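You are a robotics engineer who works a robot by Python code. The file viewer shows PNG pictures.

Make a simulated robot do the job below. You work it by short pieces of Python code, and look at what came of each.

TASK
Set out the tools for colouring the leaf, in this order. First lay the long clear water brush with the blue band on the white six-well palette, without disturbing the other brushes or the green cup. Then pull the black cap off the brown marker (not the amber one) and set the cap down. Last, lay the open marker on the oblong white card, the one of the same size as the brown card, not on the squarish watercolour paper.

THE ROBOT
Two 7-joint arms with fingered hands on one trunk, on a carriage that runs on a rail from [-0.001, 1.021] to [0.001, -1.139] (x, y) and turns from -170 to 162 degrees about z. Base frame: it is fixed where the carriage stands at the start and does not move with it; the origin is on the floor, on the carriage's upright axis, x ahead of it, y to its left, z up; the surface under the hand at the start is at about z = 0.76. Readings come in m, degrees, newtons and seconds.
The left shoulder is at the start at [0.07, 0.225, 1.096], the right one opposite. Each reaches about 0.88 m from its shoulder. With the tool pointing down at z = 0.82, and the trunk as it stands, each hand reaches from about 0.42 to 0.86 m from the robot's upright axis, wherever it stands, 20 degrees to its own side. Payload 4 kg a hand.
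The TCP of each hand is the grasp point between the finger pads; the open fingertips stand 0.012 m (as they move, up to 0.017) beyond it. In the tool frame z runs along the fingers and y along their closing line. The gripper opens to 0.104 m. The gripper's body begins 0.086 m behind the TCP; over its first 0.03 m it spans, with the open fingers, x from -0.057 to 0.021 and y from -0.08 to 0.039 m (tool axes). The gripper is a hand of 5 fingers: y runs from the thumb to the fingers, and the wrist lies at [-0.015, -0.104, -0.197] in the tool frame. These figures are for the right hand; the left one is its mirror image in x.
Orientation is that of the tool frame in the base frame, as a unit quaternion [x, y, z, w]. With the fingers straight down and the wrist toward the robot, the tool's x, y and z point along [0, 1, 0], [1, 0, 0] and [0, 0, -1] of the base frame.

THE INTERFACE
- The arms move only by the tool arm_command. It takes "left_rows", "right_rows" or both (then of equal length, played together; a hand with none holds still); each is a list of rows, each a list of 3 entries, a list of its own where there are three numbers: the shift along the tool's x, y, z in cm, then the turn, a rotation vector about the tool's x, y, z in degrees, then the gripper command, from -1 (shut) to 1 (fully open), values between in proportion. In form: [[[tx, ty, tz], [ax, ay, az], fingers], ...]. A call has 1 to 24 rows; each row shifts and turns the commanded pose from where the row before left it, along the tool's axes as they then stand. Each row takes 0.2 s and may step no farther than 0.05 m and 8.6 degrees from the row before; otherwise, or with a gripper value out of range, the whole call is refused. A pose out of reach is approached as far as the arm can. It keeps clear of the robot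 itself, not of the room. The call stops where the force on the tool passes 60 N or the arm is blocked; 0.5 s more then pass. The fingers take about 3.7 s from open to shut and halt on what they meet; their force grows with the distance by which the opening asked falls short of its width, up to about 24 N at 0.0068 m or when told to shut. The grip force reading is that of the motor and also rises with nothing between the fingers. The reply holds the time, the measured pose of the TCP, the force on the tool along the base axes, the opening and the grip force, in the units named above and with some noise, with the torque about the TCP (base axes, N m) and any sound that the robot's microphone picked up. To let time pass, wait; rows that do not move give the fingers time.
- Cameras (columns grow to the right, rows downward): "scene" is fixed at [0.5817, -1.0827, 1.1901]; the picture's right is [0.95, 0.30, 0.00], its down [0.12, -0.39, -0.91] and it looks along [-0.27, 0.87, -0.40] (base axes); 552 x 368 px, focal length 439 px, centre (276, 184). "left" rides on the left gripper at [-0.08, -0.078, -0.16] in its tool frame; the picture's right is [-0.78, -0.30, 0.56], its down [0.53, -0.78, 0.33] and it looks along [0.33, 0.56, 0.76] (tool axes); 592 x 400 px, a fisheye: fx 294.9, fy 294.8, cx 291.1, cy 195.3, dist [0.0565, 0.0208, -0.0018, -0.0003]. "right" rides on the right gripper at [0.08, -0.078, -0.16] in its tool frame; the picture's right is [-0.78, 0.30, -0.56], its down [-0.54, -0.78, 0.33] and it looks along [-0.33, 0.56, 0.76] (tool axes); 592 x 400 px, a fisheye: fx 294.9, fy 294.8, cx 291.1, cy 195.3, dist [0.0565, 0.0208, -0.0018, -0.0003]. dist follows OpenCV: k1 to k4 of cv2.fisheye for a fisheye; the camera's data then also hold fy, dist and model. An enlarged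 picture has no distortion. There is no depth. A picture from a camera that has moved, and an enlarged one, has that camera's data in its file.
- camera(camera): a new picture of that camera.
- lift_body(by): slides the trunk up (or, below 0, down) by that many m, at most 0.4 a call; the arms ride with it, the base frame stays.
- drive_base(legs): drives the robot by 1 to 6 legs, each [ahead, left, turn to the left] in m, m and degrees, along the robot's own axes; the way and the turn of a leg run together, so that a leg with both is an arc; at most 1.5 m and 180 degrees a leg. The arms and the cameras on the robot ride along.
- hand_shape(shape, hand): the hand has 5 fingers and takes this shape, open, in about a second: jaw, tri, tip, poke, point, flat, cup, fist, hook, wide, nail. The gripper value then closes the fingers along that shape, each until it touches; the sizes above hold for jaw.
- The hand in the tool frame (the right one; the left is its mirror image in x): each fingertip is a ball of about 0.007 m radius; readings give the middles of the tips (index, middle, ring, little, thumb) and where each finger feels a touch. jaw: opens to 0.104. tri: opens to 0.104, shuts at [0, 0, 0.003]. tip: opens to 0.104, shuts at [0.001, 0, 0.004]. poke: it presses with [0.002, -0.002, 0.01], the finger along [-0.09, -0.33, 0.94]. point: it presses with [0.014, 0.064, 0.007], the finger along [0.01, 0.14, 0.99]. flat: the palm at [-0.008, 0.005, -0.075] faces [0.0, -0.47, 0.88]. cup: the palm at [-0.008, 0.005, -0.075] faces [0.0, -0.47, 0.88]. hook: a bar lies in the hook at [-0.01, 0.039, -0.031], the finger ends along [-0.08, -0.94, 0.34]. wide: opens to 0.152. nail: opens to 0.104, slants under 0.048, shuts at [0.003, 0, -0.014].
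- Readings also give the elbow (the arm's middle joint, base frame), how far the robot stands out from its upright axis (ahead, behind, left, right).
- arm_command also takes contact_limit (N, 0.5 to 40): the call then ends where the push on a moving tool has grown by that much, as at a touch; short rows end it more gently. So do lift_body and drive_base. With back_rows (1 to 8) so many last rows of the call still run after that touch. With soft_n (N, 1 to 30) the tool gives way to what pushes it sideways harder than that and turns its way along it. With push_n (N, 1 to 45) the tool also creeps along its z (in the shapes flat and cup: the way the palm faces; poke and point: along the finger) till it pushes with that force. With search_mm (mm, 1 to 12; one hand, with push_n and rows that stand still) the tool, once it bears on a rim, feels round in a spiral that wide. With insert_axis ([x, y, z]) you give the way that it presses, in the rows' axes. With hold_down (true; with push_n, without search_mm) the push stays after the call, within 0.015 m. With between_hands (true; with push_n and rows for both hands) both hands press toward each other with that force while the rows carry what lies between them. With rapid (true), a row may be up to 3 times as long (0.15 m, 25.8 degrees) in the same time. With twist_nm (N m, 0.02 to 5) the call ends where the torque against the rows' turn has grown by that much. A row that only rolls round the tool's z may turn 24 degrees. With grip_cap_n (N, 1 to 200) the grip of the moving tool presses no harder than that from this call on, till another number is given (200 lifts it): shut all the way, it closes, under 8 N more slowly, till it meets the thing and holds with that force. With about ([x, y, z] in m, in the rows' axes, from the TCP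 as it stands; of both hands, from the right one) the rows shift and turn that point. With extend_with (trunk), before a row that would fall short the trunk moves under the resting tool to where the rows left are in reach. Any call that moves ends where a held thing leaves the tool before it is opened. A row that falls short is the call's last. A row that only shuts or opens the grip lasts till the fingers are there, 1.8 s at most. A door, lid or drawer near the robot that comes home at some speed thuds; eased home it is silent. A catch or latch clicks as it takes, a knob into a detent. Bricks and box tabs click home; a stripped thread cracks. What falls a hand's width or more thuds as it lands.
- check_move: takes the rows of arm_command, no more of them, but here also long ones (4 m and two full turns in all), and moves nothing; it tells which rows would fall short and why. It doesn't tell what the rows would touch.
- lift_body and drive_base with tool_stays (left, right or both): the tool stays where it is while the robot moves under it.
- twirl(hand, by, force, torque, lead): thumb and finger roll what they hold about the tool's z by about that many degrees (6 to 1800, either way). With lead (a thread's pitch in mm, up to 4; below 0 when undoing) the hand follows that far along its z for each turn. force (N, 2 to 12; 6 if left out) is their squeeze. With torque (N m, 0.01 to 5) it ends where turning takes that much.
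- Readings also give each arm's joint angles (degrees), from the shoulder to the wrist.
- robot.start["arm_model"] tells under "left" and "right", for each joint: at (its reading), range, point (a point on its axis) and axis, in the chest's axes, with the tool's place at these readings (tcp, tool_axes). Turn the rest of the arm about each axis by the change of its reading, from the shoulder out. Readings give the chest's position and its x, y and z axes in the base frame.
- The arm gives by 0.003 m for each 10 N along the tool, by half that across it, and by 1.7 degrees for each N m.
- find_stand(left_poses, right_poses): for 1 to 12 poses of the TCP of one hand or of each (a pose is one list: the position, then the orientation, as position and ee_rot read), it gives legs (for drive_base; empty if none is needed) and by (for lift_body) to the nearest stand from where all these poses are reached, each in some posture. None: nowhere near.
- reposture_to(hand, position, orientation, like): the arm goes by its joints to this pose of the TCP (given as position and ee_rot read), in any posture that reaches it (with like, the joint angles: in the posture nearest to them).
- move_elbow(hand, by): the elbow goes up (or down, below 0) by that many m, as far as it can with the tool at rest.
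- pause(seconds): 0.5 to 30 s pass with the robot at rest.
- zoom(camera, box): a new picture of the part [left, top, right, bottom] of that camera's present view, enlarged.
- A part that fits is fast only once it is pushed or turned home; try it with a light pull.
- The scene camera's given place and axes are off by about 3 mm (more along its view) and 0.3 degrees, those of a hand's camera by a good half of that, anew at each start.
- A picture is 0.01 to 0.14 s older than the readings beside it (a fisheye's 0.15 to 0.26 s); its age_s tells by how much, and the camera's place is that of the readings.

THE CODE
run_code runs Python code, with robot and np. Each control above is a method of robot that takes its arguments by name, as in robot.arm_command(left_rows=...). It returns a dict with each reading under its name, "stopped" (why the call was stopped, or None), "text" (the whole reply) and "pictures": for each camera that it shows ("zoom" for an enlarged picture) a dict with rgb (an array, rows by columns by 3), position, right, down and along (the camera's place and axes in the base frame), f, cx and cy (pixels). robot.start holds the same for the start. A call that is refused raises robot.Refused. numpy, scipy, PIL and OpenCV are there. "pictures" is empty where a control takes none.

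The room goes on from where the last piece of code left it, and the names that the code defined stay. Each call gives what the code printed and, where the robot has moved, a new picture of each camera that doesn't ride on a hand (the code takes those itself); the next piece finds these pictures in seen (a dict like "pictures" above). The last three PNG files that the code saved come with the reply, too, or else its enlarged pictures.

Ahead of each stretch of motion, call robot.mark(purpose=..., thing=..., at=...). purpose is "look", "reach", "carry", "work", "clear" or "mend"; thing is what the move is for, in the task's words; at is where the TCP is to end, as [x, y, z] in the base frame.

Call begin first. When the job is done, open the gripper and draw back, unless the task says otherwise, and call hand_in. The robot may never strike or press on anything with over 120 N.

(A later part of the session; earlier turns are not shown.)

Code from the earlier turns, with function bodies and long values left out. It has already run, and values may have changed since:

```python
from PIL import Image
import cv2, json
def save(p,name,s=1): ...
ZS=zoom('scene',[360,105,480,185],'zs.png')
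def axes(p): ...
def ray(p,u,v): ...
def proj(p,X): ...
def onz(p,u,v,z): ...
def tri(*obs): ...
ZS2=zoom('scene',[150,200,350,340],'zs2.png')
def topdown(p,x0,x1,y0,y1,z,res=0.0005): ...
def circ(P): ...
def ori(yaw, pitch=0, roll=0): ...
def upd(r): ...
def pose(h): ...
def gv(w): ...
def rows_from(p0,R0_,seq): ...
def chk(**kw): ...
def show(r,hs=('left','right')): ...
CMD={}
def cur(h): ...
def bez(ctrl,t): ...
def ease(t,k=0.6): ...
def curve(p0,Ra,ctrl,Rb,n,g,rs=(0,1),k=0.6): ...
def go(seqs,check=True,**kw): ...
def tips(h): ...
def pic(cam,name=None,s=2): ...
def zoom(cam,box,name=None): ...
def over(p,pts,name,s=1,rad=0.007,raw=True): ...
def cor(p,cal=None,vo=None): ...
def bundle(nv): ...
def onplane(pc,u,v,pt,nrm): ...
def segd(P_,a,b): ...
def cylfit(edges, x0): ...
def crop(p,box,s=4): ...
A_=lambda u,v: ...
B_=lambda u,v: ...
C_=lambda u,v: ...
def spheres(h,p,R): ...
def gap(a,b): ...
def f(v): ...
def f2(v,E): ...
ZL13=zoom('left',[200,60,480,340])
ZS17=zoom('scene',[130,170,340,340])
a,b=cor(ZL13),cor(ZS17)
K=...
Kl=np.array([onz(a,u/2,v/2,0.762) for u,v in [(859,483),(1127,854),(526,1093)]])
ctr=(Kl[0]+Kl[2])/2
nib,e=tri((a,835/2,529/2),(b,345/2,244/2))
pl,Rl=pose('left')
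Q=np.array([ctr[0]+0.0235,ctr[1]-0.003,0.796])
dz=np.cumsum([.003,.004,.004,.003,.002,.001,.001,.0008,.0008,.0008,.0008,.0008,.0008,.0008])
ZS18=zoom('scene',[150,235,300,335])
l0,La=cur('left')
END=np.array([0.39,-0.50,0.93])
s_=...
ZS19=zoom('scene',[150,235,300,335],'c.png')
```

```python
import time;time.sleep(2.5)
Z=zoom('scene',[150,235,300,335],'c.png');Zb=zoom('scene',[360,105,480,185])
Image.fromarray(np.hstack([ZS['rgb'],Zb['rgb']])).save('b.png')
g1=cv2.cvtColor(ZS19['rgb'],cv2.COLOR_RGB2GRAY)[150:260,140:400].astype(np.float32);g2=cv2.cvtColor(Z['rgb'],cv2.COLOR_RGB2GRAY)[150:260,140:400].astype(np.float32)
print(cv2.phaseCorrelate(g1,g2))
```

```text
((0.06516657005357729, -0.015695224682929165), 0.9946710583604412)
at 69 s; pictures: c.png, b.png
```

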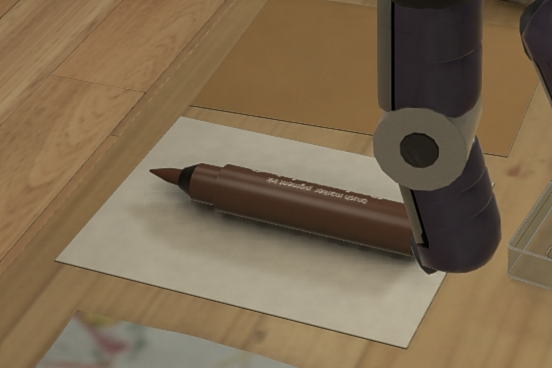

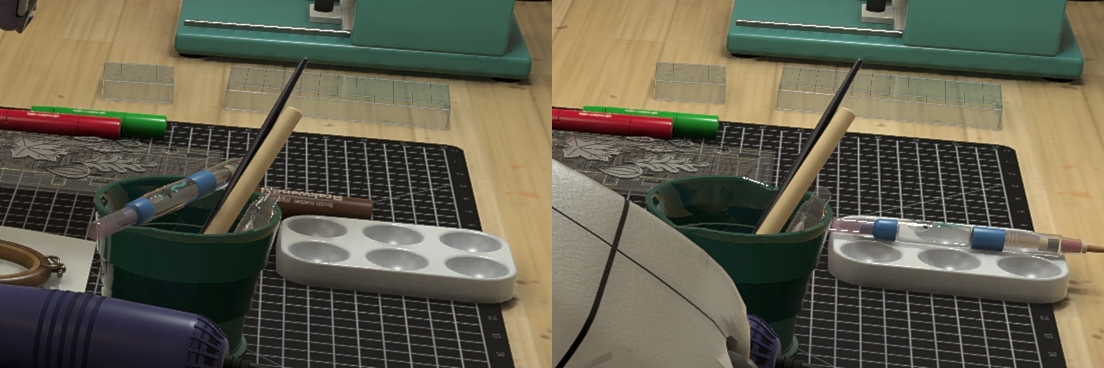

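Request:
hand_in()

```text
Handed in.
```

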